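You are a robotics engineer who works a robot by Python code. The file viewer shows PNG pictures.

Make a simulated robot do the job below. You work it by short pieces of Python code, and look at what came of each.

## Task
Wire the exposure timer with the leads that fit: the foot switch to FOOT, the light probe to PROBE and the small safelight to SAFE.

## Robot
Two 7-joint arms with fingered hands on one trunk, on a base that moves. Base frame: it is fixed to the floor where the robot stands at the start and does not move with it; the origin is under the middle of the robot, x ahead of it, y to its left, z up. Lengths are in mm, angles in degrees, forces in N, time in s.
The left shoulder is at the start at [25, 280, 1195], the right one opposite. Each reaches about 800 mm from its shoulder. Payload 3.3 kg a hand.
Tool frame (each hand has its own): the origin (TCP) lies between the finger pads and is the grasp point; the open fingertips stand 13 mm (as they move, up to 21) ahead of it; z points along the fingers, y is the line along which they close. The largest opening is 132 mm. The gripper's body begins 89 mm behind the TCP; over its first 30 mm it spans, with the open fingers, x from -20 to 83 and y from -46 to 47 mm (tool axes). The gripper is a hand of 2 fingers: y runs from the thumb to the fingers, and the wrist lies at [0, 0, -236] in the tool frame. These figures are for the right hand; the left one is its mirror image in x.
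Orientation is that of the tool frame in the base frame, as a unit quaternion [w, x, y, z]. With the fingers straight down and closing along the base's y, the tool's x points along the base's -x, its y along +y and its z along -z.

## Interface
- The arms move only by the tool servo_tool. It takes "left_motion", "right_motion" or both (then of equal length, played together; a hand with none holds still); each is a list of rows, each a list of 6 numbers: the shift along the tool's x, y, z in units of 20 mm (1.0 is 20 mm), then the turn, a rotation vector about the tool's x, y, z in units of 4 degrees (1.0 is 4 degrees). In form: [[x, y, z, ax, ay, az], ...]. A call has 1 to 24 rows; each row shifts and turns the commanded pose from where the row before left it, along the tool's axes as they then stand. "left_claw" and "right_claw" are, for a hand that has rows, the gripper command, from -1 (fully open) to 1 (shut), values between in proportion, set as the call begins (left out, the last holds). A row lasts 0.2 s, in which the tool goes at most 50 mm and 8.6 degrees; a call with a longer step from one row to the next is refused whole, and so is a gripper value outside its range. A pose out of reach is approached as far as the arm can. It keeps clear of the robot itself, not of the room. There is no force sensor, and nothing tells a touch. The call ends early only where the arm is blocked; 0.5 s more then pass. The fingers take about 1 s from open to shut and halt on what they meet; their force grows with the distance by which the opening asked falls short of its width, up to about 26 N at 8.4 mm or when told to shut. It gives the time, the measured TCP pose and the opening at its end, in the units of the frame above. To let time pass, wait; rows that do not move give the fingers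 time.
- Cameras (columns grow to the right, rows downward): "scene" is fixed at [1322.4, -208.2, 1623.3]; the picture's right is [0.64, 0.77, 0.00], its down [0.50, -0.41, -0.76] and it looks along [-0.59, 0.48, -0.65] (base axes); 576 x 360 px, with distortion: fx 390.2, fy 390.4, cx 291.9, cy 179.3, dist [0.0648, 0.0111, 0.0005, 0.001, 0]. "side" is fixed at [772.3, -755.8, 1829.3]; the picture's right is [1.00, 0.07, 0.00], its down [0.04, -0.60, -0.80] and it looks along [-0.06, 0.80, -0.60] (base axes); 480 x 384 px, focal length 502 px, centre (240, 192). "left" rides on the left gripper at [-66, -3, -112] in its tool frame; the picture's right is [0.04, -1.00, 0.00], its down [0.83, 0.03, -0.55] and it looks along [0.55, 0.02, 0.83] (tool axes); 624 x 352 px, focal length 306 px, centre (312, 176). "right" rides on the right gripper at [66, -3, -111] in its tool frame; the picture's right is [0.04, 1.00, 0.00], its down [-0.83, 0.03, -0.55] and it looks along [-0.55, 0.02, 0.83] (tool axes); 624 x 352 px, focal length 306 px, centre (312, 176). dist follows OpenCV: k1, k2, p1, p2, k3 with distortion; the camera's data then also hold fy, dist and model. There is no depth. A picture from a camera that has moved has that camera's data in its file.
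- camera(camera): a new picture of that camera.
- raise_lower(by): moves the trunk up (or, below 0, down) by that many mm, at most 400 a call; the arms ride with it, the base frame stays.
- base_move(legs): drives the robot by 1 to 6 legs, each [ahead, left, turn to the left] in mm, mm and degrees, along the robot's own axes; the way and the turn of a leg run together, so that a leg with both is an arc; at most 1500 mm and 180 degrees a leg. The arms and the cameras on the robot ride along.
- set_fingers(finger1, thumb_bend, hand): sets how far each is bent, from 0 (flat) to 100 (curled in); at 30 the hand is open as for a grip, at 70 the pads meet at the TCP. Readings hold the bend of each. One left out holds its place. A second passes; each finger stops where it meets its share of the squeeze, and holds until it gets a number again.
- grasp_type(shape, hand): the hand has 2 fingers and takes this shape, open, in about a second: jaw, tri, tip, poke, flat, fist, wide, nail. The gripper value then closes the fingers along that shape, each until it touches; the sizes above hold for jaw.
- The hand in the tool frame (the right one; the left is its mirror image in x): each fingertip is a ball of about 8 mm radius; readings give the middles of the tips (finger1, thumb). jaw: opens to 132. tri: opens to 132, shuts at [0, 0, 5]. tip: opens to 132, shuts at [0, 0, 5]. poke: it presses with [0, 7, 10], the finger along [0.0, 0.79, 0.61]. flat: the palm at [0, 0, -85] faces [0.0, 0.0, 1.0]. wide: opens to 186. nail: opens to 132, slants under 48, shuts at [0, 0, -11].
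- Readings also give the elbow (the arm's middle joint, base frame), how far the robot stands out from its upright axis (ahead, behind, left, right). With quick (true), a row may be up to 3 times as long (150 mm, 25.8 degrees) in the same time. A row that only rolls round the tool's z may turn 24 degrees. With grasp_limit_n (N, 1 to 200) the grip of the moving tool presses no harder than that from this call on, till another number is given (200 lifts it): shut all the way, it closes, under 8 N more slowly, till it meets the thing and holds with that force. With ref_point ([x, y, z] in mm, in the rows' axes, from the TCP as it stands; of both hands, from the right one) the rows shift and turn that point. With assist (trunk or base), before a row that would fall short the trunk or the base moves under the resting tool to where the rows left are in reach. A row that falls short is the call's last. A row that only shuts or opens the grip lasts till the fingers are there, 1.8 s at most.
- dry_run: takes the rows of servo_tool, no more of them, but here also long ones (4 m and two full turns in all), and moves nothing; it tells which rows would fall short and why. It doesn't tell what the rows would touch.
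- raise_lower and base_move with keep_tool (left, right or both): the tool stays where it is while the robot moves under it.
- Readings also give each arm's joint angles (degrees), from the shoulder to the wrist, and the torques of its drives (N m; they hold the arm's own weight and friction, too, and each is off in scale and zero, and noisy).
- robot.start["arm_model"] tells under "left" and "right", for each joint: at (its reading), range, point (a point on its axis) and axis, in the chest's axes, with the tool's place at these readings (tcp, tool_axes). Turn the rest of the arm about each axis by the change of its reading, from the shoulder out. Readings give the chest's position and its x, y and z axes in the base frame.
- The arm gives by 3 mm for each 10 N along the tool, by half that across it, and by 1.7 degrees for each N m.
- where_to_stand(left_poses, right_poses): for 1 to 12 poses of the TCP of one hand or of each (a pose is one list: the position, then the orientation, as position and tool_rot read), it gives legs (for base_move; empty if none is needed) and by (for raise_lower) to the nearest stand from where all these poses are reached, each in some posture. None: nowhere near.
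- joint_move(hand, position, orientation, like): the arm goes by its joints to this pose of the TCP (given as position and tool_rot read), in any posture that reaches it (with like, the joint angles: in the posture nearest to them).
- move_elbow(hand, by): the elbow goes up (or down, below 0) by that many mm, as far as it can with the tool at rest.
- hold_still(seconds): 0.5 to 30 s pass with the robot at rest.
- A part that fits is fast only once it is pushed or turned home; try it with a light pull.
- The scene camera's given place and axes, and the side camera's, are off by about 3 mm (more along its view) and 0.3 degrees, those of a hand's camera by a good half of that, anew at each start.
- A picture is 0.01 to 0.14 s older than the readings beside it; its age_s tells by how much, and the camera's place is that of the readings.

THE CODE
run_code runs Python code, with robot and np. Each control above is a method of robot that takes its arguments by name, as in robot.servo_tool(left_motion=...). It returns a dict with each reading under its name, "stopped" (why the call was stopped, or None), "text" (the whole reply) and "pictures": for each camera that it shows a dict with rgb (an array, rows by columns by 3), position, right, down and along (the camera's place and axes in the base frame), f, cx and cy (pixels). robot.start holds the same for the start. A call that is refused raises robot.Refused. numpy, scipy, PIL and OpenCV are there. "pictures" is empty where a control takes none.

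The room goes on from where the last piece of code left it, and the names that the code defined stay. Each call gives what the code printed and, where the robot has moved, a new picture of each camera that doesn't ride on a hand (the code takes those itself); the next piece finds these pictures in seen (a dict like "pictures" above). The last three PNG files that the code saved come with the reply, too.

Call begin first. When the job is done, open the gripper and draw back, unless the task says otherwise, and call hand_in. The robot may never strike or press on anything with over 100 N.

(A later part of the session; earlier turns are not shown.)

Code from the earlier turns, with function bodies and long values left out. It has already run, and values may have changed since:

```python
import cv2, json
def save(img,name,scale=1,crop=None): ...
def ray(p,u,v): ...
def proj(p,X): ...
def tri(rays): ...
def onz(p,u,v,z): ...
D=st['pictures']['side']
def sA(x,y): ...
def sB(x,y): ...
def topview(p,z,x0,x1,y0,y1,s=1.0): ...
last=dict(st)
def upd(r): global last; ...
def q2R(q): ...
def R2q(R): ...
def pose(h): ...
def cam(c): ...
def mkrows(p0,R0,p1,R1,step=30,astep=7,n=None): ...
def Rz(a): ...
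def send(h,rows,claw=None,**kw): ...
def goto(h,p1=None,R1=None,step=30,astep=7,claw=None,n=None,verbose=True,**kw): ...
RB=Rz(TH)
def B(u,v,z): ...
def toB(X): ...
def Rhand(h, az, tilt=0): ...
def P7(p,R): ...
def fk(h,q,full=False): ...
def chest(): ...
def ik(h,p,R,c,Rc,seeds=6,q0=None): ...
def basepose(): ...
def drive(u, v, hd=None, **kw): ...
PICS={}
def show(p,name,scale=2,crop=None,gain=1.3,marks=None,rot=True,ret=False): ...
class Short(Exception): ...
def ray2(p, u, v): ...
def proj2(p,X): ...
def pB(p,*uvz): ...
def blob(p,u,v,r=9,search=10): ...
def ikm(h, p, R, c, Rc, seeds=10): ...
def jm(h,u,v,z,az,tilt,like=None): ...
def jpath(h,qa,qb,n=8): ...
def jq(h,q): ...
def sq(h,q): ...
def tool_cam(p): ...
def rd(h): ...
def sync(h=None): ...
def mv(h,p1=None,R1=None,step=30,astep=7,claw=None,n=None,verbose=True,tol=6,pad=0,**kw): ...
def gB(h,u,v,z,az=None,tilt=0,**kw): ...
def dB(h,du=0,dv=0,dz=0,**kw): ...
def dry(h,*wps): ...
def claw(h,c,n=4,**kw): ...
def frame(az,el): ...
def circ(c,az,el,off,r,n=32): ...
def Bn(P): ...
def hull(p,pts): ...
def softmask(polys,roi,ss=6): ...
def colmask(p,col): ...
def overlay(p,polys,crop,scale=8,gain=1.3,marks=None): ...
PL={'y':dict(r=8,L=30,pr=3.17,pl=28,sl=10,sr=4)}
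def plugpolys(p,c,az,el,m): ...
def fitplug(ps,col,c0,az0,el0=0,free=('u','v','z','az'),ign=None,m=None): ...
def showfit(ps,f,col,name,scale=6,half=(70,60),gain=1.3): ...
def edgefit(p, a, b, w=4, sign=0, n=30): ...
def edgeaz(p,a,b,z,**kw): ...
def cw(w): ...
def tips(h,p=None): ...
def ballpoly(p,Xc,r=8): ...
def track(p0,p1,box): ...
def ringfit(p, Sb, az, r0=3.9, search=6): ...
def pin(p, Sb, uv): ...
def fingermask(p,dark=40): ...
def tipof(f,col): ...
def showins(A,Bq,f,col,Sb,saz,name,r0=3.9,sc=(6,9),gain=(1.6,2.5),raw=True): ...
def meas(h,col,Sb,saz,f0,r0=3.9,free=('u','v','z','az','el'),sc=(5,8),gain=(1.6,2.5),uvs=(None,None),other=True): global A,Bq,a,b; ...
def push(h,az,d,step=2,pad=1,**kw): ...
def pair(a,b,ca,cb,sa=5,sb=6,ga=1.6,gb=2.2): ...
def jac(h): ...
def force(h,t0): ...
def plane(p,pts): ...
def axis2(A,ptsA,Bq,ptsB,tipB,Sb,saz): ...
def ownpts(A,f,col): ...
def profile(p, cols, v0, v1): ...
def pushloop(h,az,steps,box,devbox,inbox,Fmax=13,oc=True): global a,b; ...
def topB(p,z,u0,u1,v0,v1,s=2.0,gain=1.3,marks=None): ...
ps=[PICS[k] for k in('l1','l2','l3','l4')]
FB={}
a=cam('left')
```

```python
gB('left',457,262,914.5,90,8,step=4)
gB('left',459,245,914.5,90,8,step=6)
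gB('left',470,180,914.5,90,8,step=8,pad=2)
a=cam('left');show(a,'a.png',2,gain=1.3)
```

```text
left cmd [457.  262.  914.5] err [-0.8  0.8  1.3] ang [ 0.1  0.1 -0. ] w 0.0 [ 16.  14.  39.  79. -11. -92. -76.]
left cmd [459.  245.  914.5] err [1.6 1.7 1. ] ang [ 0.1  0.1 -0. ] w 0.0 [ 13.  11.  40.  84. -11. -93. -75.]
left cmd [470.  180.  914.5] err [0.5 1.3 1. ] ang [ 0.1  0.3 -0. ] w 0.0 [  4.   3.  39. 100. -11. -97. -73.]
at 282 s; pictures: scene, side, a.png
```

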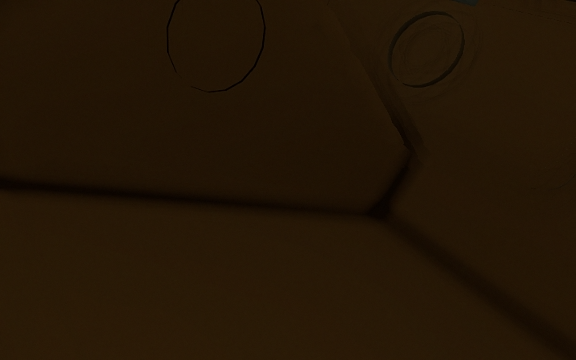

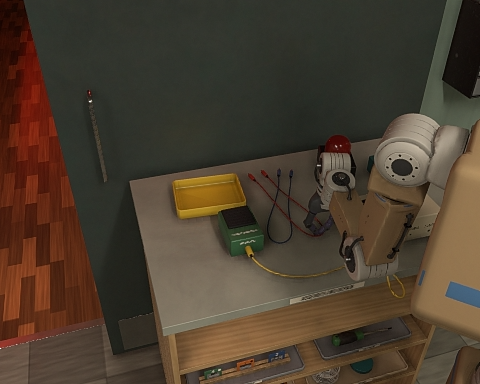

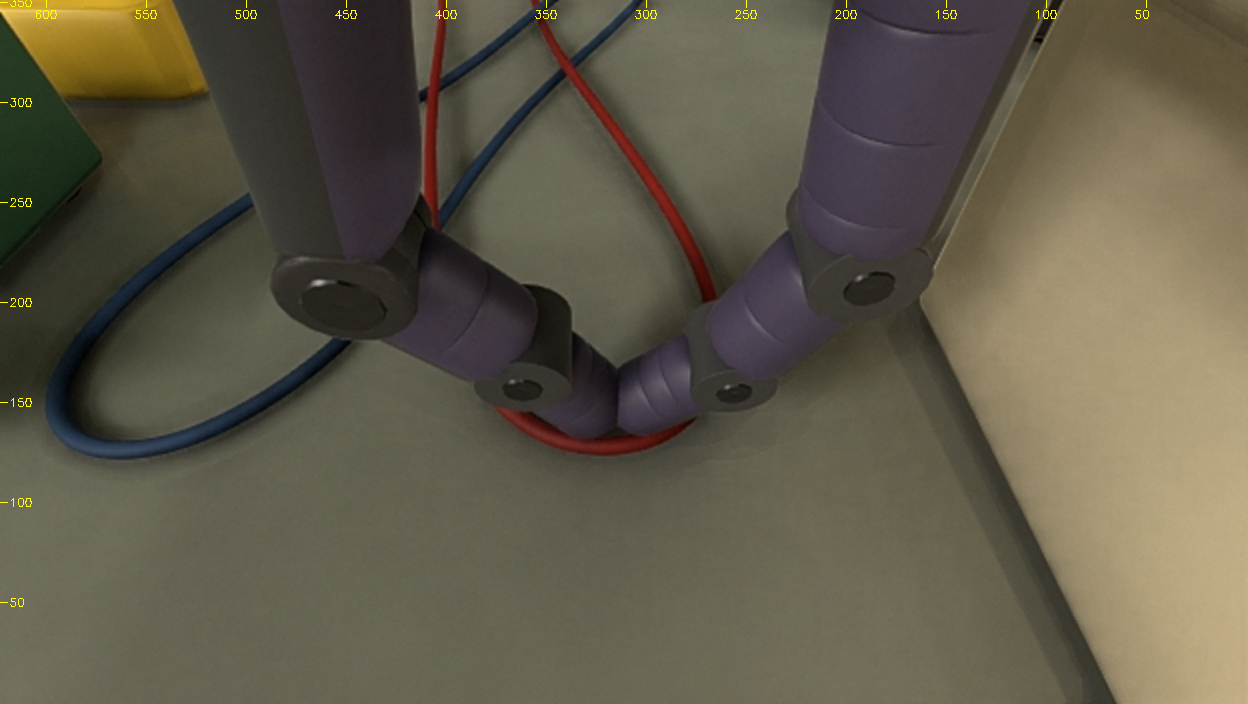

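```python
def sidez(crop=(215,140,345,290),s=5):
    p=cam('side');return show(p,None,s,crop,gain=1.4,rot=False,ret=True)
ims=[]
gB('left',477,130,914.5,90,8,step=8,pad=1);ims.append(sidez((230,155,320,255)))
gB('left',481,105,914.5,90,8,step=6,pad=1);ims.append(sidez((230,155,320,255)))
gB('left',484,80,914.5,90,8,step=6,pad=1);ims.append(sidez((230,155,320,255)))
save(np.hstack(ims),'a.png')
a=cam('left');show(a,'b.png',1.5,gain=1.3)
```

```text
left cmd [477.  130.  914.5] err [0.8 0.4 0.3] ang [ 0.1  0.3 -0. ] w 0.0 [ -3.  -3.  36. 111. -11. -98. -70.]
left cmd [481.  105.  914.5] err [-0.7  0.7  0.5] ang [ 0.1  0.3 -0. ] w 0.0 [ -7.  -5.  34. 115. -12. -98. -68.]
left cmd [484.   80.  914.5] err [0.5 2.  1.7] ang [ 0.1  0.3 -0. ] w 0.0 [-12.  -7.  31. 119. -12. -98. -65.]
at 289 s; pictures: scene, side, a.png, b.png
```

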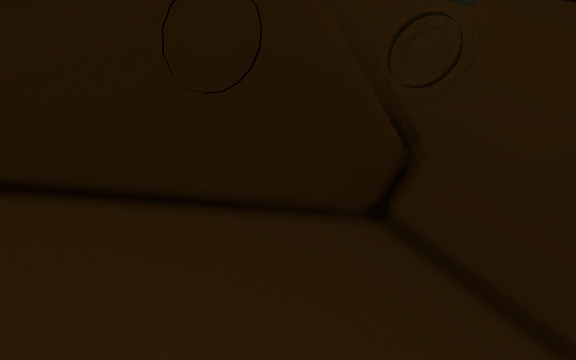

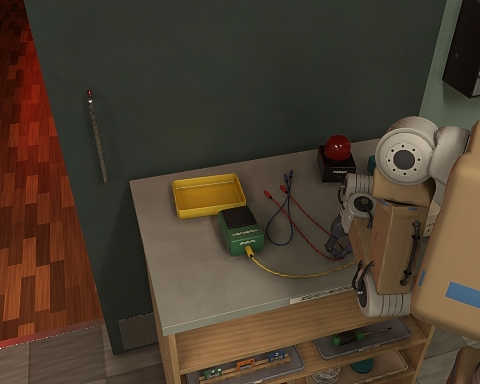

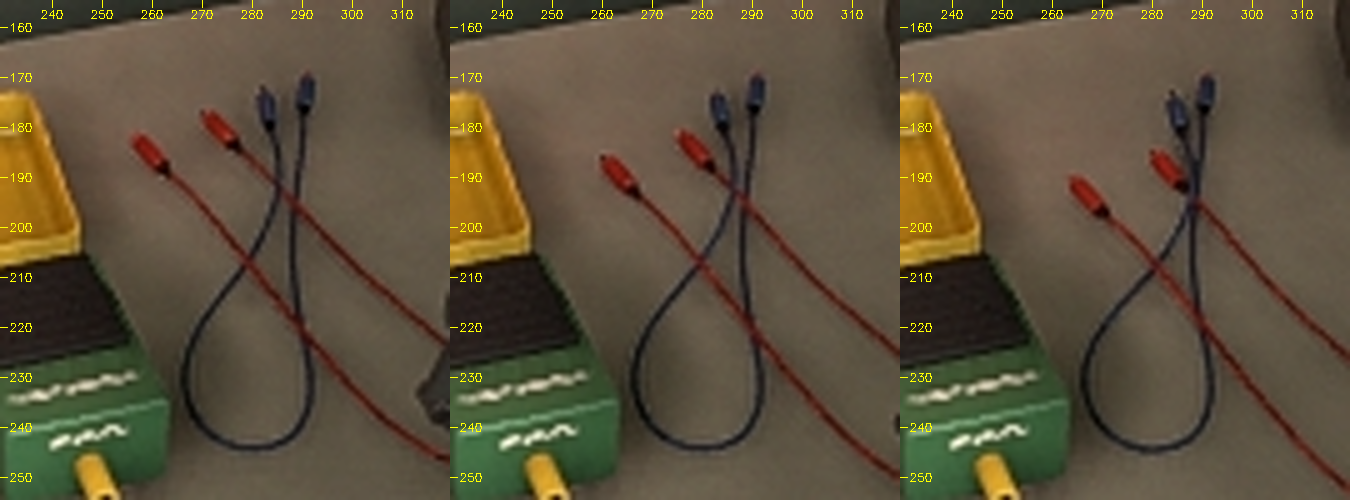

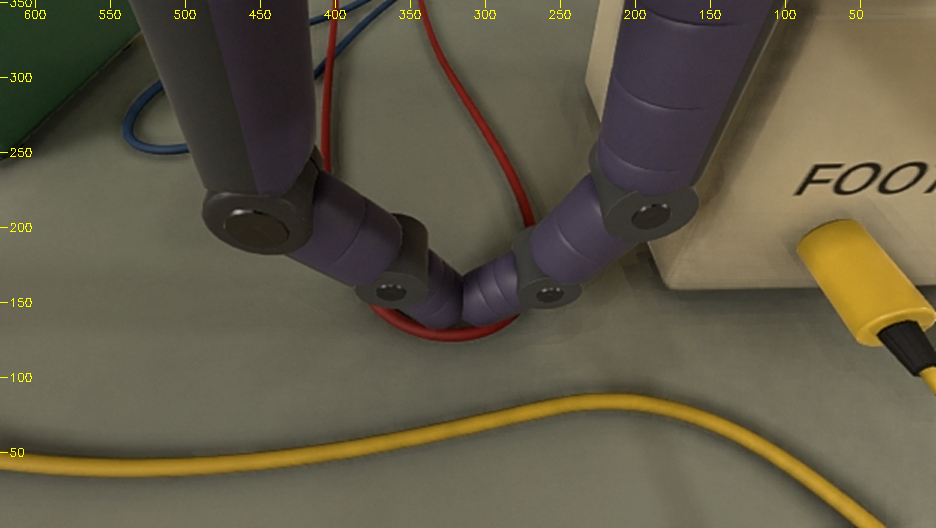

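```python
gB('left',483,90,916,90,8,step=6)
gB('left',480,110,950,90,12,step=12)
gB('left',450,300,975,85,14)
gB('left',440,380,955,85,20,pad=2);PICS['m1']=a=cam('left')
show(a,'a.png',2,gain=1.3)
save(topB(a,903,320,600,280,560,3),'b.png')
```

```text
left cmd [483.  90. 916.] err [ 0.8  0.2 -0.2] ang [ 0.1  0.1 -0. ] w 0.0 [-10.  -6.  32. 118. -12. -98. -66.]
left cmd [480. 110. 950.] err [0.7 0.4 0.6] ang [-0.1 -0.1  0. ] w 0.0 [  -8.   -5.   33.  123.  -12. -102.  -68.]
left cmd [450. 300. 975.] err [-1.4  0.8 -0.6] ang [-0.  -0.3  0.4] w 0.0 [ 20.  16.  43.  84. -12. -95. -83.]
left cmd [440. 380. 955.] err [-0.3 -1.7  0.5] ang [-0.1  0.1  0.3] w 0.0 [ 27.  25.  38.  60. -11. -76. -83.]
at 295 s; pictures: scene, side, a.png, b.png
```

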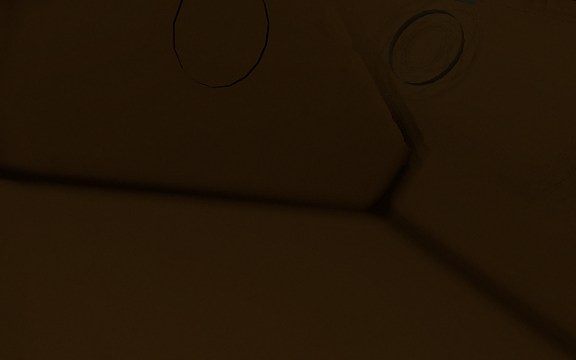

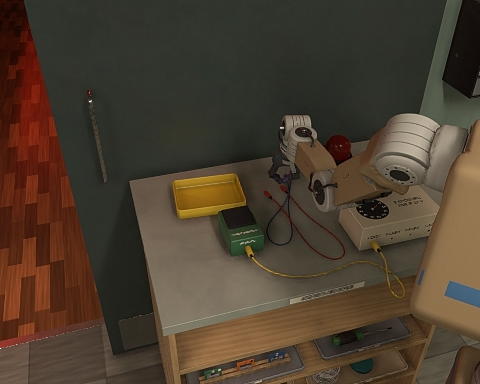

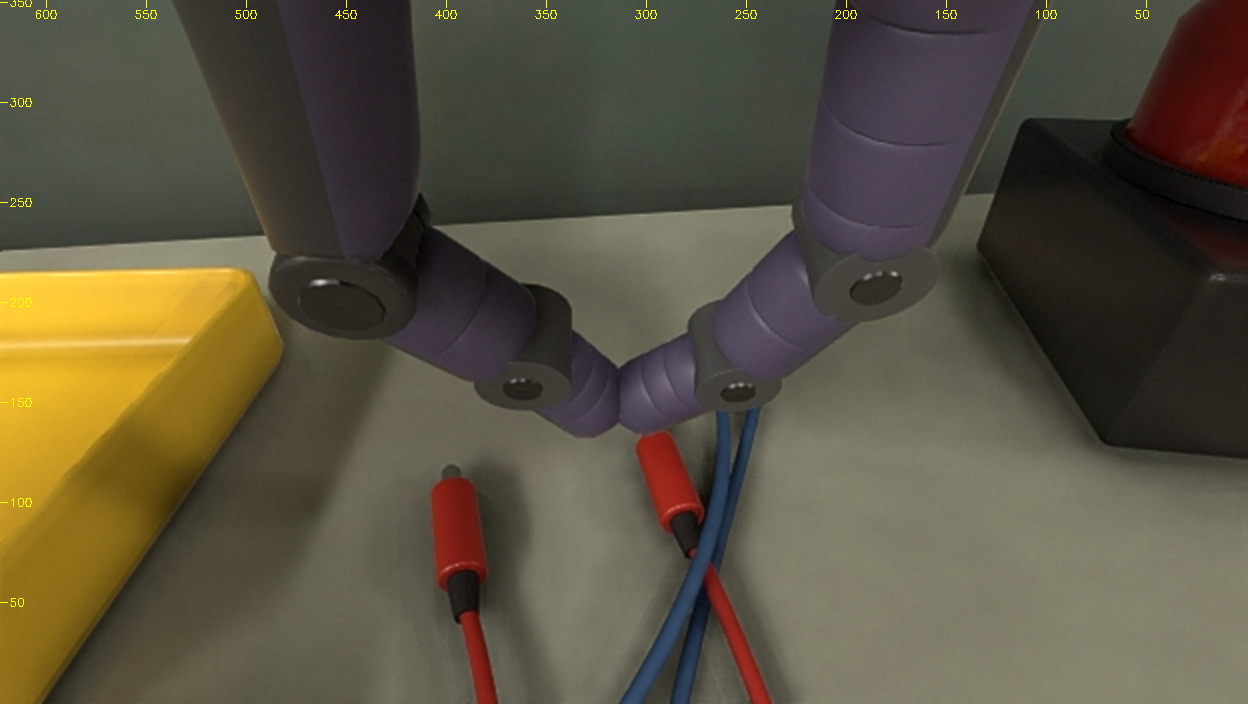

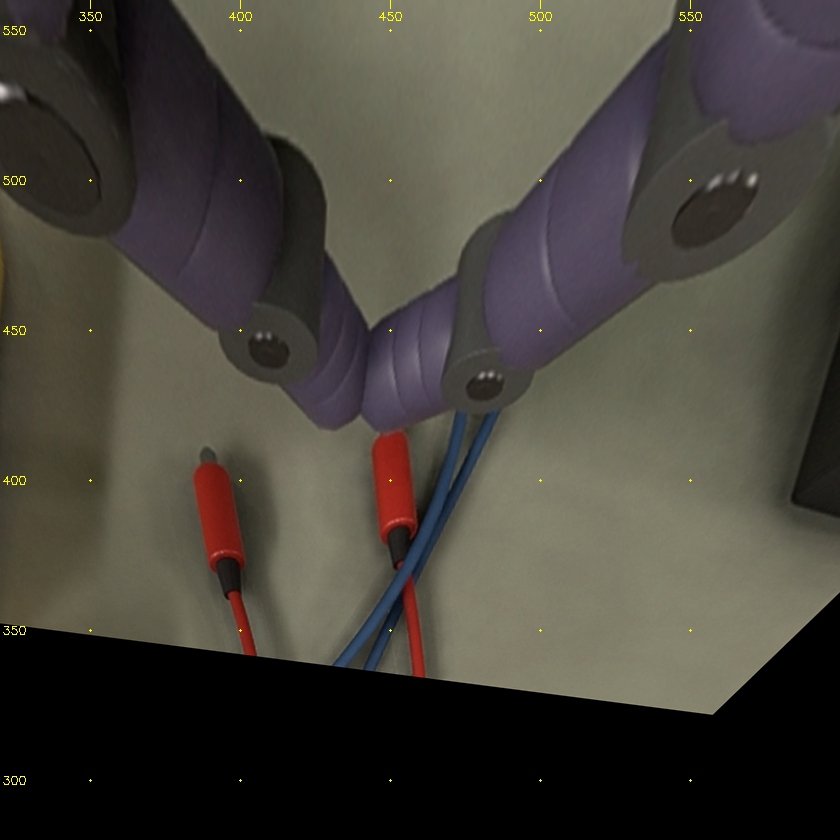

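```python
upd(robot.grasp_type(shape='jaw',hand='left'))
gB('left',450,330,1000,85,22)
print(proj(D,Bn([[394,-309,z] for z in(1000,1050,1100,1150)])))
r=drive(500,-400,45,keep_tool='left');print(r['text'][:160])
r=drive(430,-400,0,keep_tool='left');print(r['text'][:160]);sync()
print(toB(pose('left')[0]),last['left_joint angles'],toB(last['left_elbow']),toB(pose('right')[0]))
```

```text
left cmd [ 450.  330. 1000.] err [1.  1.3 2. ] ang [ 0.2 -0.   0.3] w 131.6 [ 20.  16.  43.  87. -14. -90. -81.]
[[400.  375.6]
 [405.4 359.4]
 [411.1 342.1]
 [417.3 323.6]]
base [ 496.4 -399.6   44.9] [549.0, 284.0, 624.0, 436.0]
time: 300.4
left_position: [848.6, 420.7, 1001.8]
left_tool_rot: [-0.154, 0.586, 0.787, 0.114]
left_width: 131.6
left_shape: jaw
left_bend: [30.0, 30.0]
left_fi
base [ 430.7 -401.2    0.9] [359.0, 292.0, 753.0, 436.0]
time: 308.7
left_position: [841.0, 416.2, 1001.1]
left_tool_rot: [-0.156, 0.583, 0.789, 0.114]
left_width: 131.6
left_shape: jaw
left_bend: [30.0, 30.0]
left_fi
[ 442.9  332.  1001.1] [3.5, 16.8, 95.8, 100.7, -9.8, -95.1, -92.0] [ 457.5   -7.8 1124.6] [ 756.  -564.6 1115. ]
at 309 s; pictures: scene, side
```

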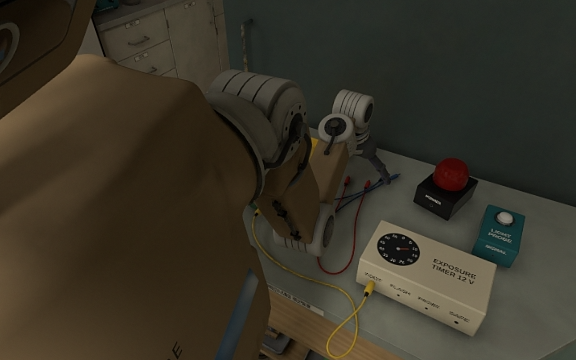

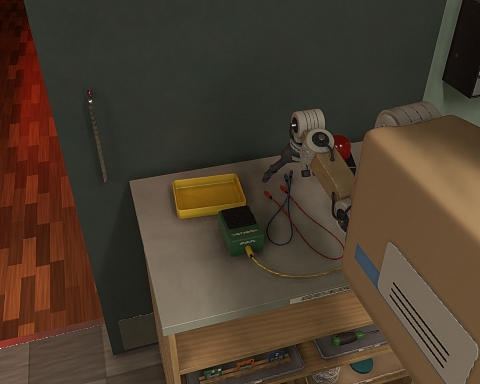

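```python
r=drive(430,-298);sync()
print(toB(pose('left')[0]),last['left_joint angles'],toB(last['left_elbow']),toB(chest()[0]))
upd(robot.raise_lower(by=-70));sync()
gB('left',480,440,955,80,10,pad=2);PICS['m2']=a=cam('left')
print(toB(last['left_elbow']))
show(a,'a.png',2,gain=1.3)
save(topB(a,904,380,600,340,520,4),'b.png')
```

```text
base [ 429.8 -298.1    0.9] [359.0, 293.0, 752.0, 437.0]
[ 441.5  434.8 1002.7] [3.6, 16.8, 95.8, 100.8, -9.8, -95.2, -92.0] [ 459.4   95.3 1125.2] [ 435.  -295.9 1394. ]
left cmd [480. 440. 955.] err [-0.6  0.6 -2.5] ang [-0.1  0.1  0.1] w 131.6 [   7.   29.   92.   88.  -18. -108.  -87.]
[ 471.8  150.2 1092.6]
at 313 s; pictures: scene, side, a.png, b.png
```

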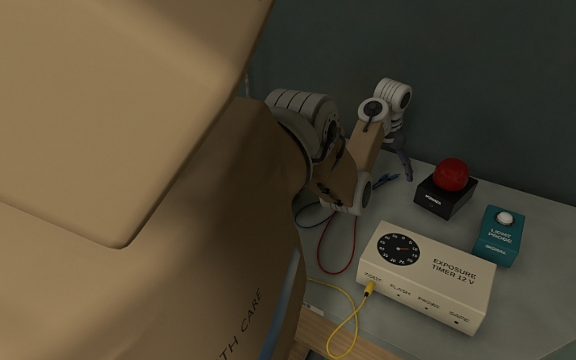

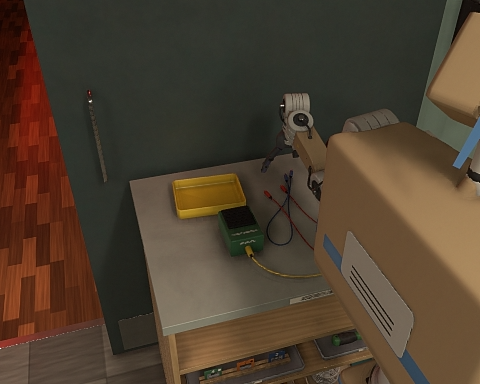

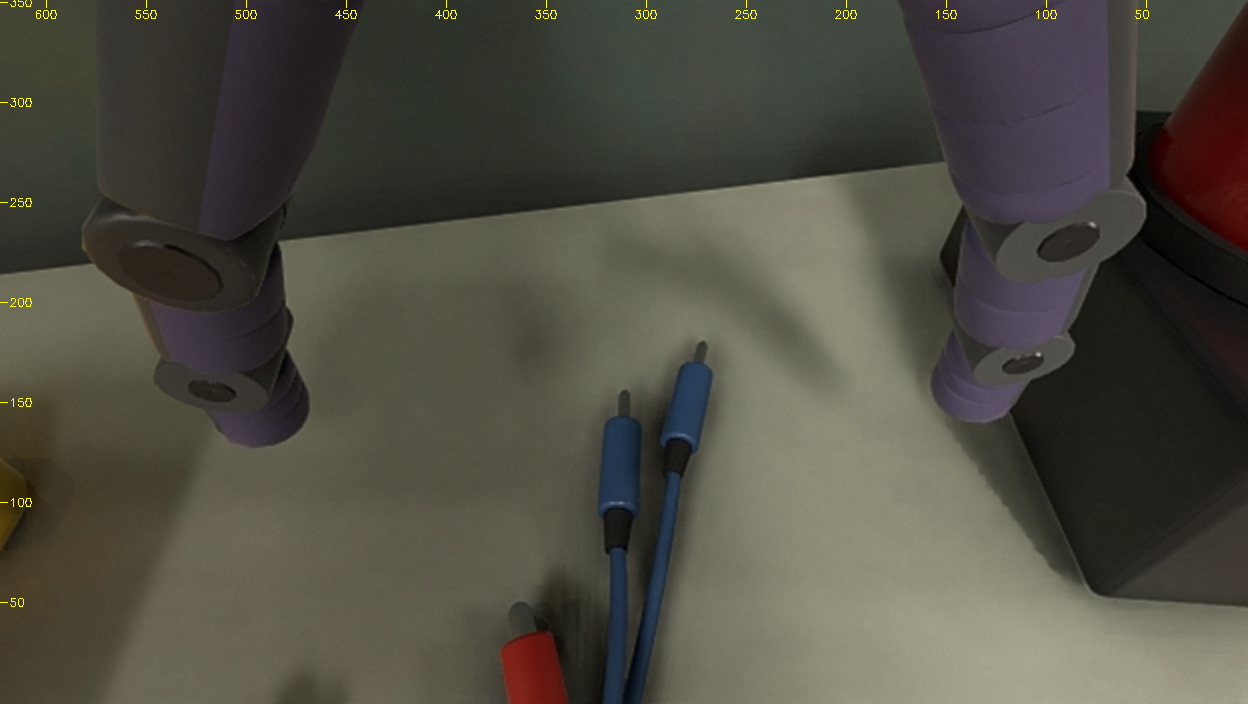

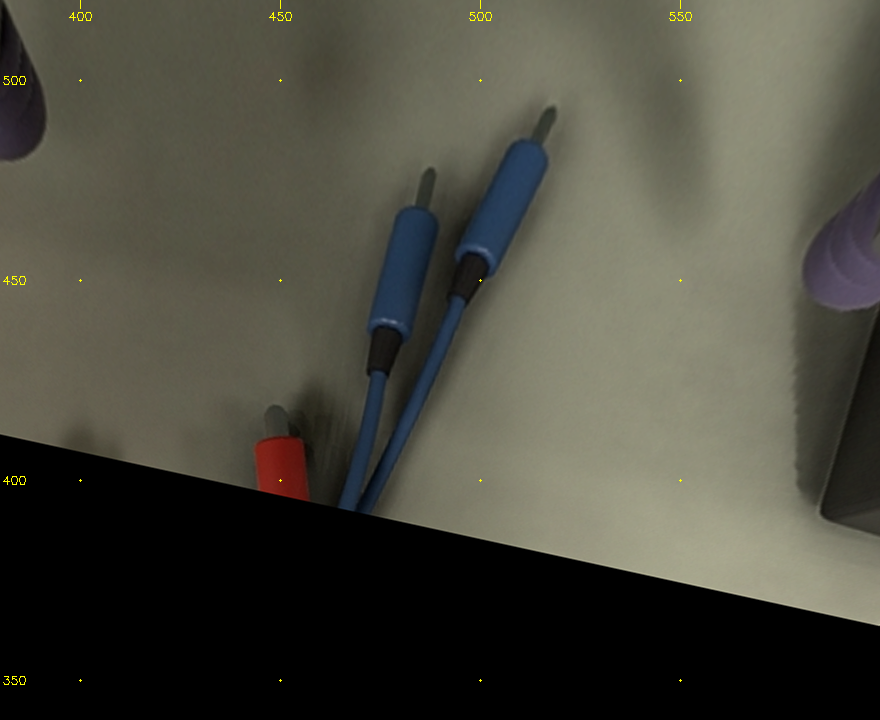

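```python
PL['b'].update(r=5.1,L=27,pl=14);PL['r'].update(r=5.5,L=27,pl=10)
fb2=fitplug([a],'b',(505,466,905),63,free=('u','v','az'));fb1=fitplug([a],'b',(481,452,905),77,free=('u','v','az'));print(fb1,fb2)
claw('left',cw(16),grasp_limit_n=200)
c=np.array([fb2['u'],fb2['v'],0])+frame(fb2['az'],0)[0]*8
gB('left',c[0],c[1],945,fb2['az'],6)
gB('left',c[0],c[1],927,fb2['az'],6,step=8,pad=2)
a=cam('left');show(a,'a.png',5,(220,70,400,220))
```

```text
{'u': 480.58, 'v': 450.56, 'z': 905.0, 'az': 75.2, 'el': 0.0, 'r': 5.1, 'L': 27.0} {'u': 505.21, 'v': 467.23, 'z': 905.0, 'az': 62.57, 'el': 0.0, 'r': 5.1, 'L': 27.0}
left w 16.2 [[0.1, 15.5, 5.3], [0.5, -15.2, 4.2]] [65.0, 65.0]
left cmd [508.9 474.3 945. ] err [ 1.1  1.6 -2.9] ang [-0.1  0.2  0.2] w 16.2 [   9.   40.   88.   68.  -22. -103.  -96.]
left cmd [508.9 474.3 927. ] err [ 0.7  0.3 -3.3] ang [-0.   0.3  0.2] w 16.2 [  8.  39.  88.  65. -22. -99. -96.]
at 319 s; pictures: scene, side, a.png
```

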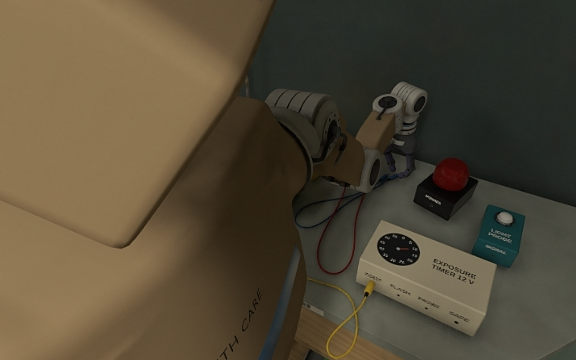

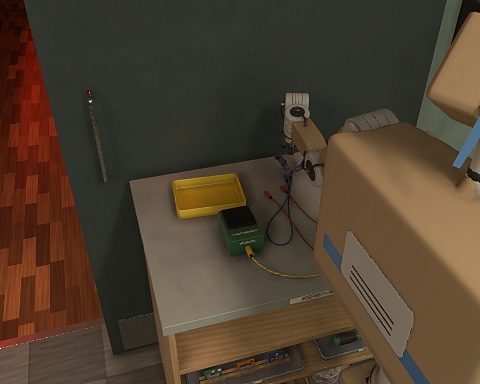

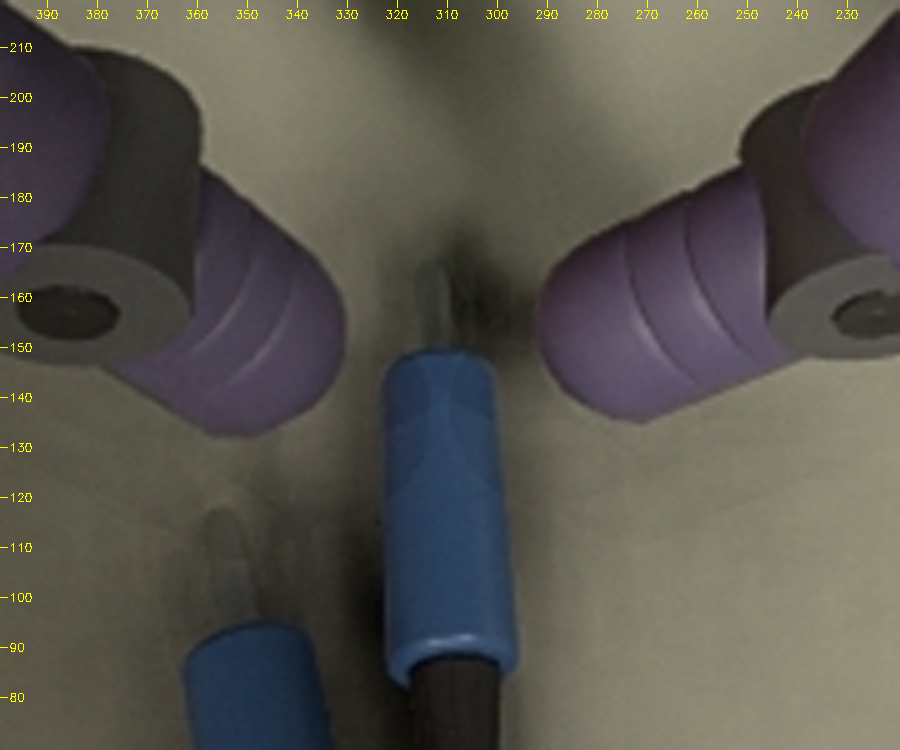

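```python
dB('left',-0.5,-1,-8.3,step=4,pad=1)
dB('left',26,-18,0,step=4,pad=1)
dB('left',-2,1,0,step=4)
dB('left',0,0,30,step=10)
gB('left',478,435,950,75,8,pad=2);PICS['m3']=a=cam('left')
save(topB(a,904,380,600,340,520,4),'b.png')
```

```text
left cmd [508.4 473.3 918.7] err [-0.1  1.1 -1.5] ang [0.  0.2 0.2] w 16.2 [  7.  39.  88.  64. -22. -98. -96.]
left cmd [534.4 455.3 918.7] err [-1.7 -0.2 -1.5] ang [0.  0.2 0.2] w 16.7 [  10.   35.   85.   70.  -22. -101.  -93.]
left cmd [532.4 456.3 918.7] err [-0.1  0.3 -2.3] ang [0.  0.2 0.2] w 16.7 [  10.   35.   85.   70.  -22. -101.  -93.]
left cmd [532.4 456.3 948.7] err [-1.4  1.6 -3. ] ang [0.  0.2 0.2] w 16.7 [  12.   36.   86.   74.  -23. -106.  -93.]
left cmd [478. 435. 950.] err [-1.   0.2  0.1] ang [0.1 0.  0. ] w 16.7 [   8.   30.   94.   87.  -21. -110.  -91.]
at 324 s; pictures: scene, side, b.png
```

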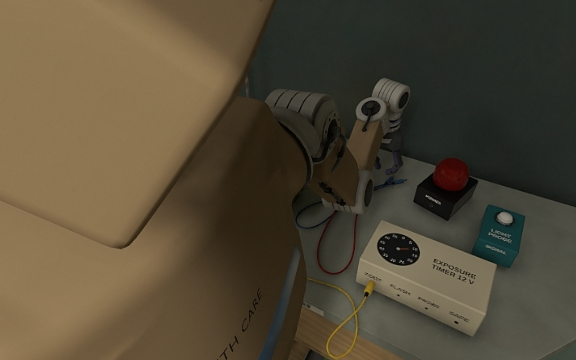

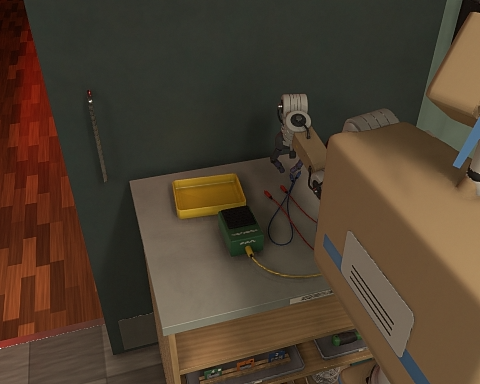

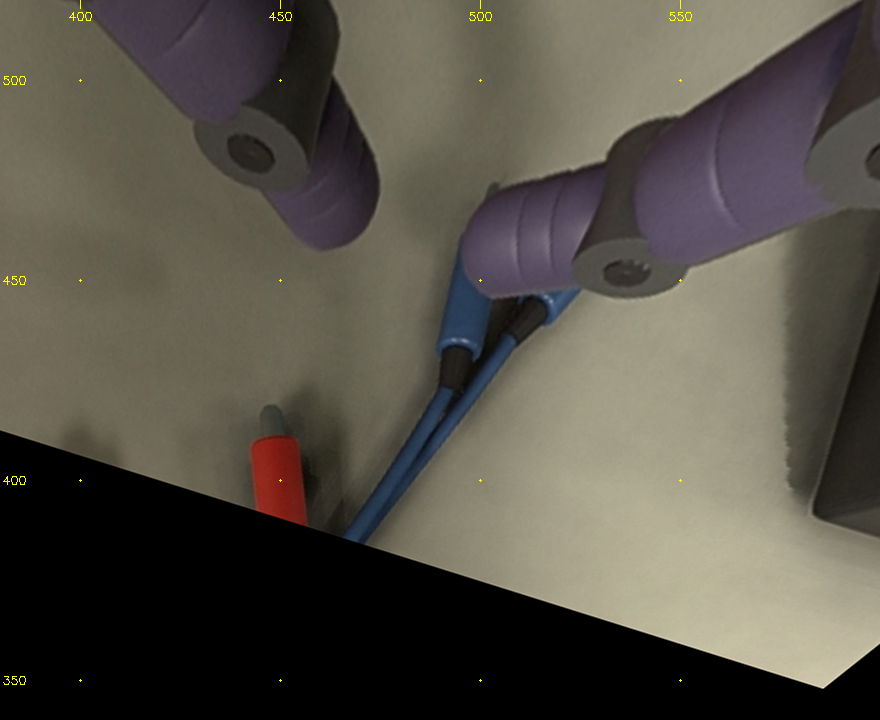

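```python
claw('left',cw(70))
gB('left',500,430,950,70,8,pad=2);PICS['m3']=a=cam('left')
save(topB(a,904,420,600,370,510,5),'b.png')
fb2=fitplug([a],'b',(525,452,905),48,free=('u','v','az'));fb1=fitplug([a],'b',(497,448,905),77,free=('u','v','az'));print(fb1,fb2)
```

```text
left w 69.5 [[0.5, 43.4, 5.4], [0.3, -42.4, 4.7]] [49.0, 49.0]
left cmd [500. 430. 950.] err [-1.7 -0.3 -0.3] ang [0.1 0.  0.2] w 69.5 [  10.   29.   91.   88.  -22. -110.  -92.]
{'u': 498.16, 'v': 446.9, 'z': 905.0, 'az': 78.21, 'el': 0.0, 'r': 5.1, 'L': 27.0} {'u': 524.59, 'v': 454.46, 'z': 905.0, 'az': 48.03, 'el': 0.0, 'r': 5.1, 'L': 27.0}
at 327 s; pictures: scene, side, b.png
```

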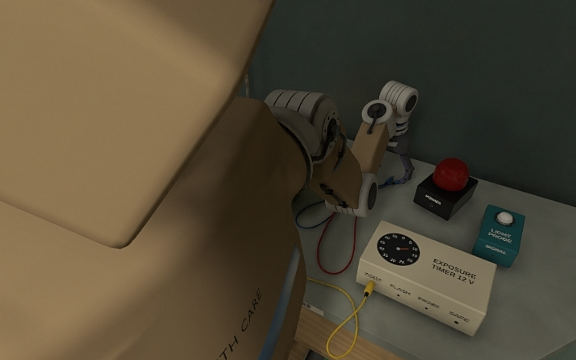

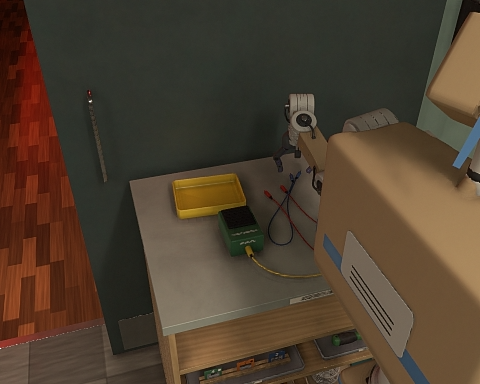

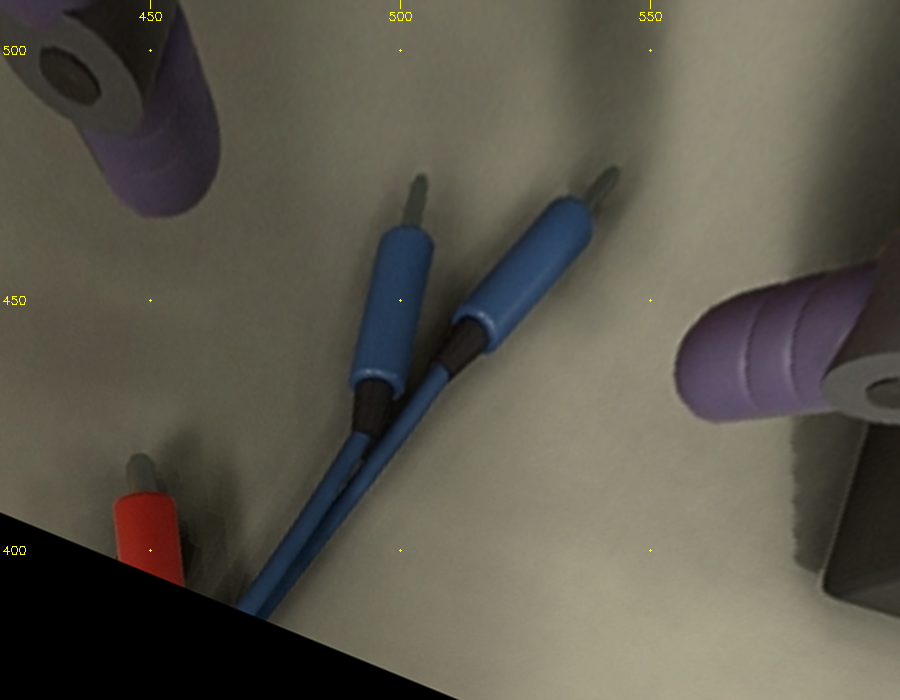

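```python
claw('left',cw(90))
ft=last['left_fingertips']
R=Rhand('left',80,6);off=[(R@np.array(t))@RB for t in ft];print(off)
o=max(off,key=lambda x:x[0])
tgt=np.array([518,470,0])-o
gB('left',tgt[0],tgt[1],945,80,6)
gB('left',tgt[0],tgt[1],926,80,6,step=8,pad=2)
a=cam('left');show(a,'a.png',5,(120,70,300,220))
```

```text
left w 86.9 [[0.7, 52.9, 5.5], [-0.2, -52.4, 5.4]] [43.0, 44.0]
[array([52.3, -7.9, -5.4]), array([-51.5,   9.5,  -5.4])]
left cmd [465.7 477.9 945. ] err [-1.5  1.5  0. ] ang [-0.2  0.  -0.1] w 87.0 [   4.   40.   92.   68.  -17. -103.  -87.]
left cmd [465.7 477.9 926. ] err [-1.2  1.  -1.4] ang [-0.1  0.1  0. ] w 87.0 [  3.  39.  92.  66. -17. -99. -86.]
at 330 s; pictures: scene, side, a.png
```

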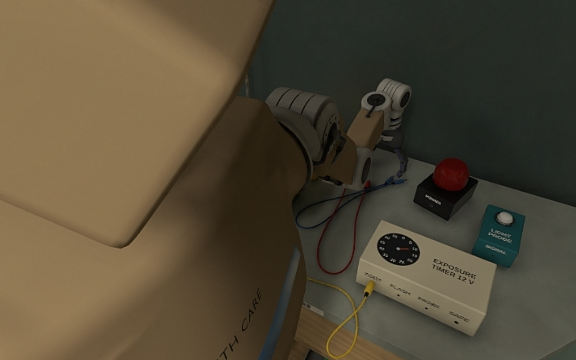

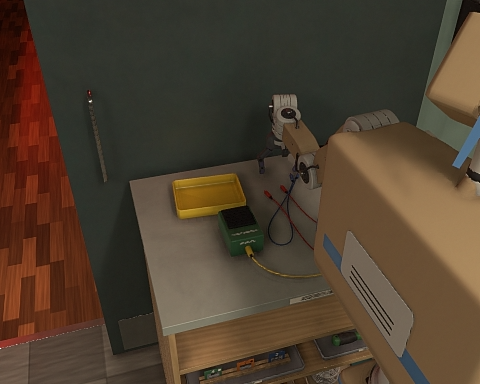

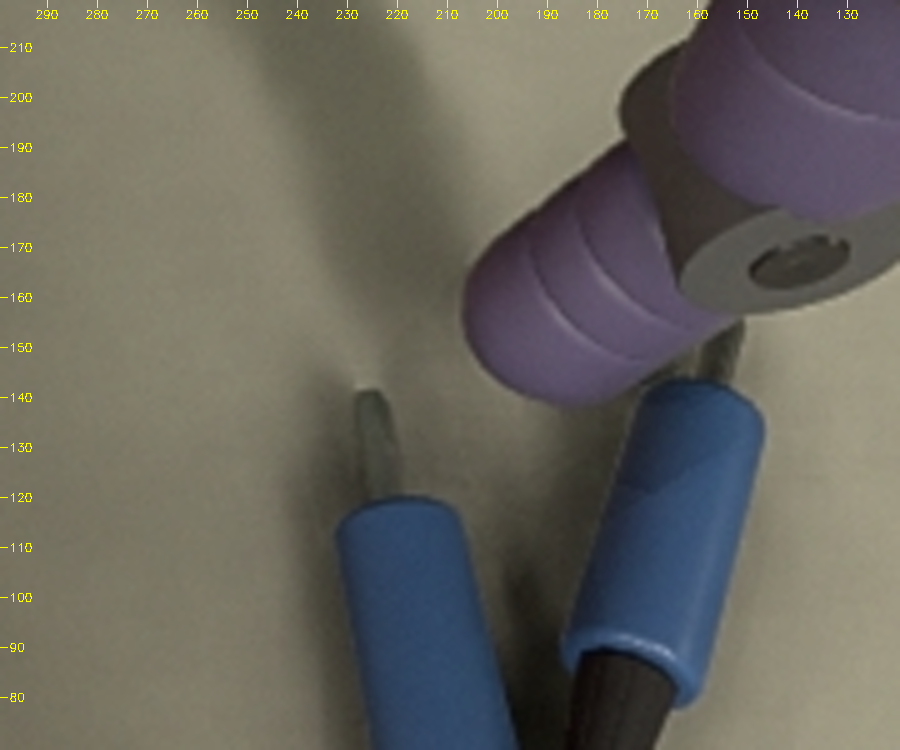

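```python
dB('left',0,-1,-9.5,step=4)
dB('left',-6,-12,0,step=4,verbose=False)
dB('left',-8,-8,0,step=4,verbose=False)
dB('left',-25,2,0,step=4,pad=1)
dB('left',3,0,0,step=4,verbose=False)
dB('left',0,0,30,step=10,verbose=False)
gB('left',475,425,950,85,8,pad=2);PICS['m4']=a=cam('left')
save(topB(a,904,400,600,360,510,5),'b.png')
```

```text
left cmd [465.7 476.9 916.5] err [-0.8  2.8 -2.6] ang [-0.1 -0.  -0. ] w 87.0 [  3.  38.  92.  65. -17. -98. -86.]
left cmd [426.7 458.9 916.5] err [-0.9  1.3 -0.7] ang [-0.1 -0.  -0. ] w 89.0 [   0.   35.   99.   72.  -19. -101.  -90.]
left cmd [475. 425. 950.] err [-0.1  0.  -4.2] ang [-0.1 -0.1  0.3] w 88.9 [   7.   27.   92.   90.  -17. -110.  -82.]
at 338 s; pictures: scene, side, b.png
```

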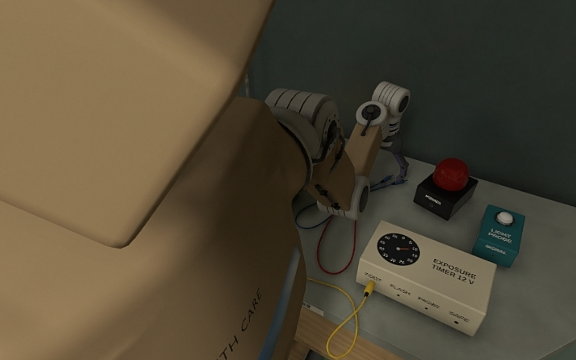

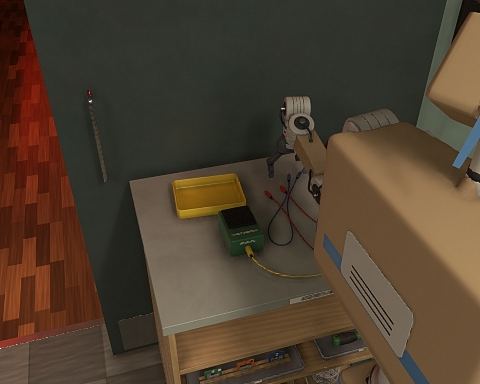

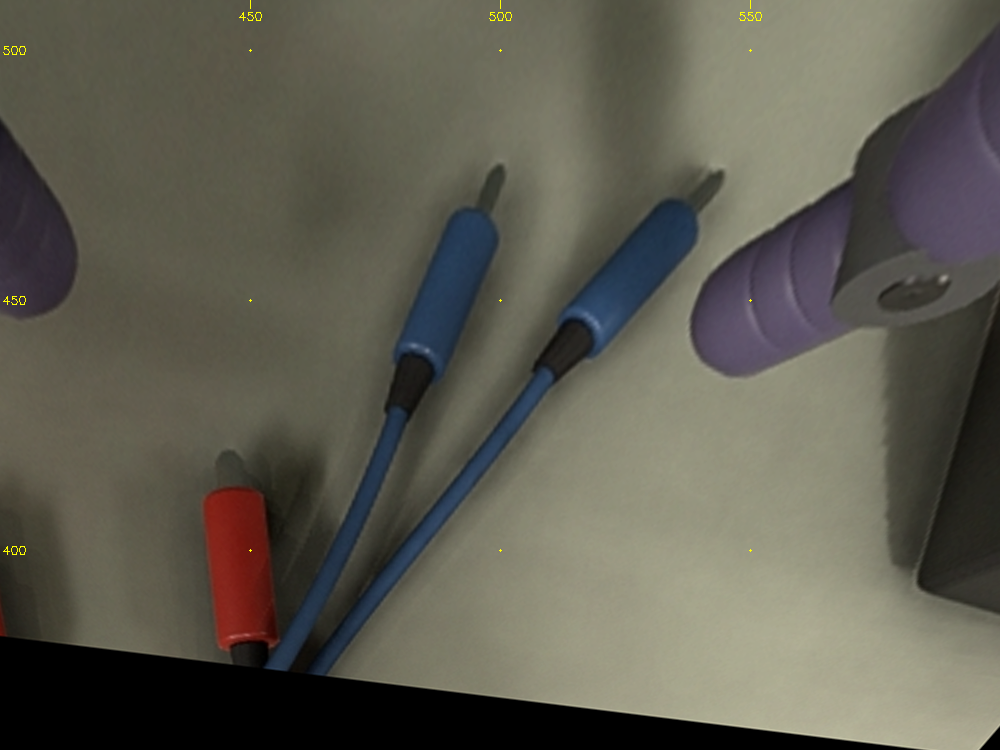

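```python
fb1=fitplug([a],'b',(489,450,905),65,free=('u','v','az'));print(fb1)
claw('left',cw(17))
gB('left',fb1['u'],fb1['v'],940,fb1['az'],1)
gB('left',fb1['u'],fb1['v'],922,fb1['az'],1,step=8,pad=2)
a=cam('left');show(a,'a.png',5,(220,70,400,220))
```

```text
{'u': 489.05, 'v': 450.1, 'z': 905.0, 'az': 67.32, 'el': 0.0, 'r': 5.1, 'L': 27.0}
left w 15.9 [[0.1, 15.9, 4.5], [0.7, -16.8, 4.4]] [65.0, 65.0]
left cmd [489.1 450.1 940. ] err [-1.6  0.1 -2.1] ang [-0.2  0.1  0.1] w 16.5 [   7.   38.   90.   70.  -22. -109.  -93.]
left cmd [489.1 450.1 922. ] err [ 0.4  2.  -1.1] ang [0.  0.2 0.2] w 16.5 [   6.   38.   90.   68.  -22. -105.  -92.]
at 342 s; pictures: scene, side, a.png
```

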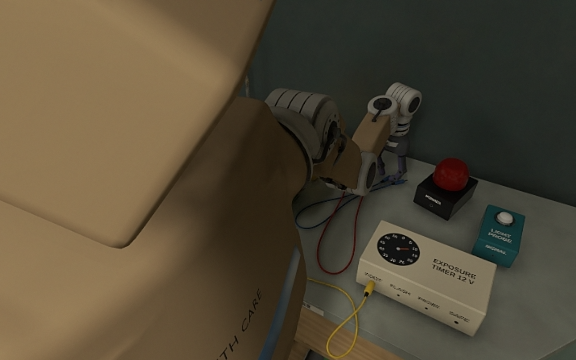

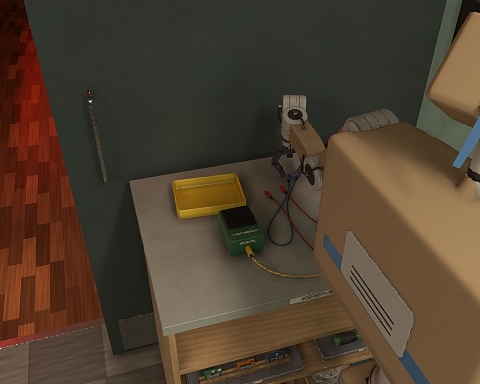

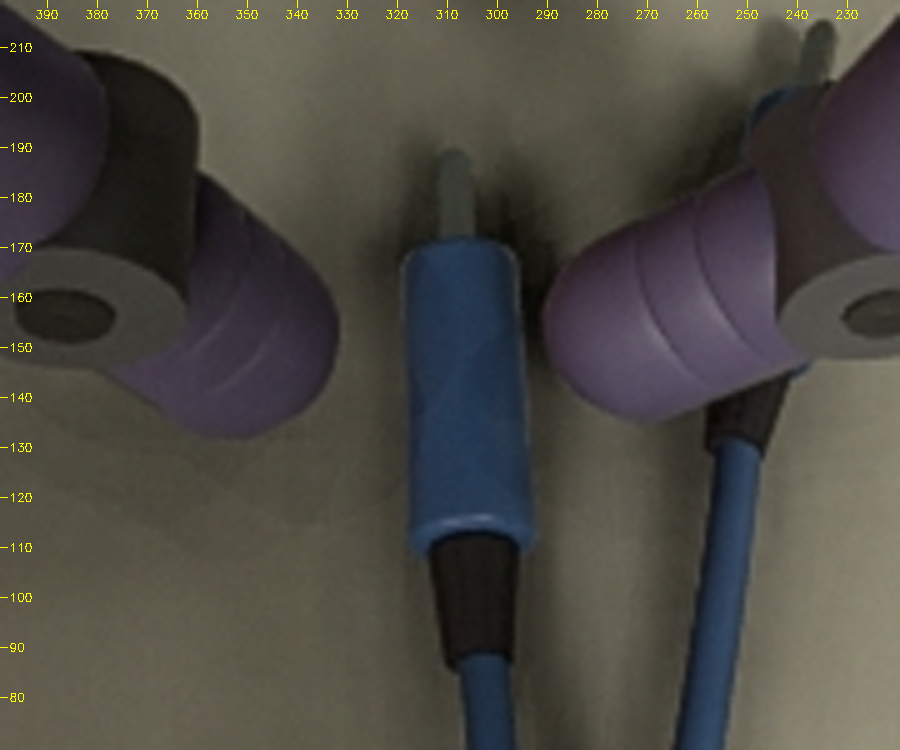

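```python
def dP(h,along=0,left=0,up=0,az=None,**kw):
    d,s,w=frame(az,0);return dB(h,*(d*along+s*left+w*up),**kw)
az=fb1['az']
dP('left',0,-2,-2,az,verbose=False)
dB('left',0,0,-5.5,step=2,pad=1)
claw('left',1,n=4,grasp_limit_n=4)
a1=cam('left')
dB('left',0,0,16,step=4,pad=2);print(last['left_fingertips'])
a2=cam('left');print(track(a1,a2,(298,100,324,135)))
save(np.hstack([show(k,None,4,(250,80,370,215),ret=True,gain=1.4) for k in(a1,a2)]),'a.png')
```

```text
left cmd [490.9 449.3 914.5] err [-0.9  1.2  0. ] ang [0.1 0.3 0.2] w 16.2 [   6.   37.   89.   66.  -22. -104.  -92.]
left w 7.4 [[-0.5, 9.9, 5.3], [0.2, -12.0, 3.6]] [69.0, 68.0]
left cmd [490.9 449.3 930.5] err [ 1.   2.4 -1.1] ang [0.1 0.3 0.1] w 4.1 [   7.   38.   90.   69.  -22. -106.  -92.]
[[-0.2, 10.9, 4.5], [0.6, -11.1, 5.6]]
[-1.17, -1.09, 0.87]
at 347 s; pictures: scene, side, a.png
```

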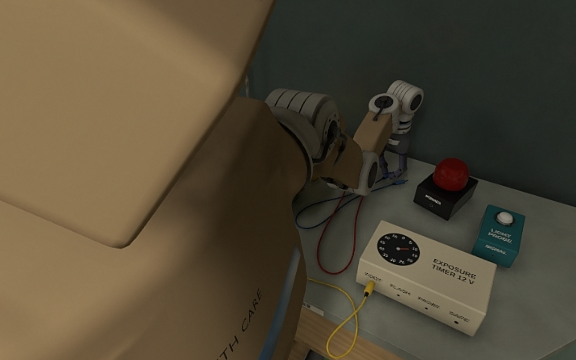

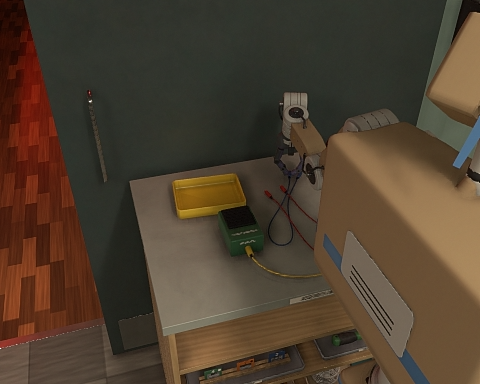

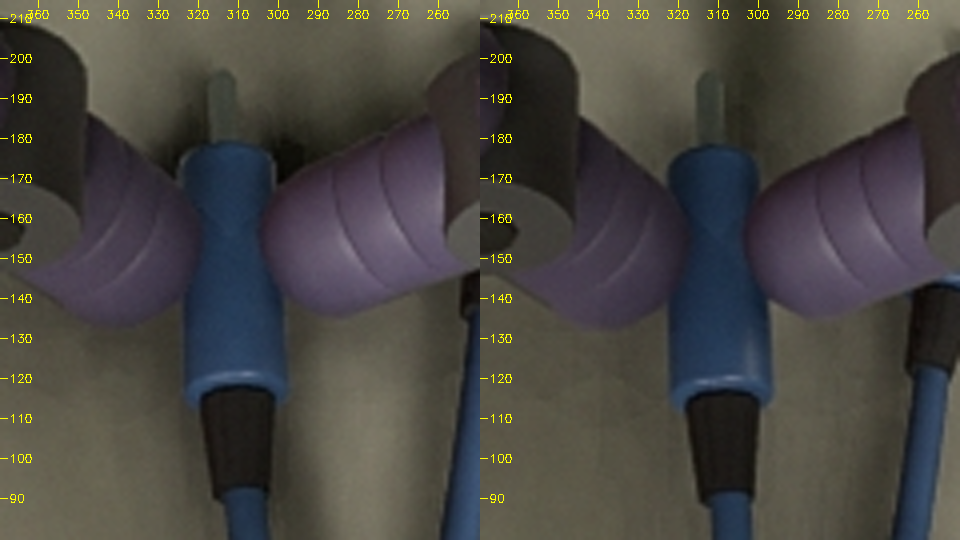

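```python
gB('left',488,448,962,az,10,step=8)
gB('left',440,458,965,80,10,step=8)
gB('left',415,462,950,88,8,step=8)
gB('left',420,464,917,86,1,step=6,pad=1)
a1=cam('left');print(track(a2,a1,(298,100,324,135)))
claw('left',cw(24),grasp_limit_n=200)
dB('left',0,0,30,step=10,verbose=False)
claw('left',cw(90))
gB('left',430,370,960,90,12,pad=2);PICS['m5']=a=cam('left')
save(topB(a,904,330,600,290,520,4),'b.png')
```

```text
left cmd [488. 448. 962.] err [ 0.3  0.7 -1.6] ang [-0.1  0.1  0.2] w 4.1 [  10.   32.   95.   85.  -25. -109.  -96.]
left cmd [440. 458. 965.] err [ 0.6  2.1 -1.6] ang [-0.2  0.2  0.3] w 4.1 [   5.   34.   99.   83.  -21. -108.  -90.]
left cmd [415. 462. 950.] err [ 0.8  1.4 -1.9] ang [-0.   0.   0.1] w 4.1 [   1.   35.  100.   78.  -18. -105.  -85.]
left cmd [420. 464. 917.] err [ 0.4 -0.5 -1.7] ang [0.  0.2 0.4] w 4.1 [  -2.   40.   98.   62.  -16. -102.  -85.]
[-0.18, 0.86, 0.77]
left w 23.7 [[-0.1, 21.5, 5.3], [-0.2, -21.3, 4.6]] [62.0, 63.0]
left w 88.8 [[0.2, 51.5, 5.9], [0.0, -53.5, 4.8]] [43.0, 44.0]
left cmd [430. 370. 960.] err [-0.4  2.4 -2.5] ang [0.  0.1 0.2] w 88.8 [   8.   17.  101.  110.  -20. -114.  -86.]
at 360 s; pictures: scene, side, b.png
```

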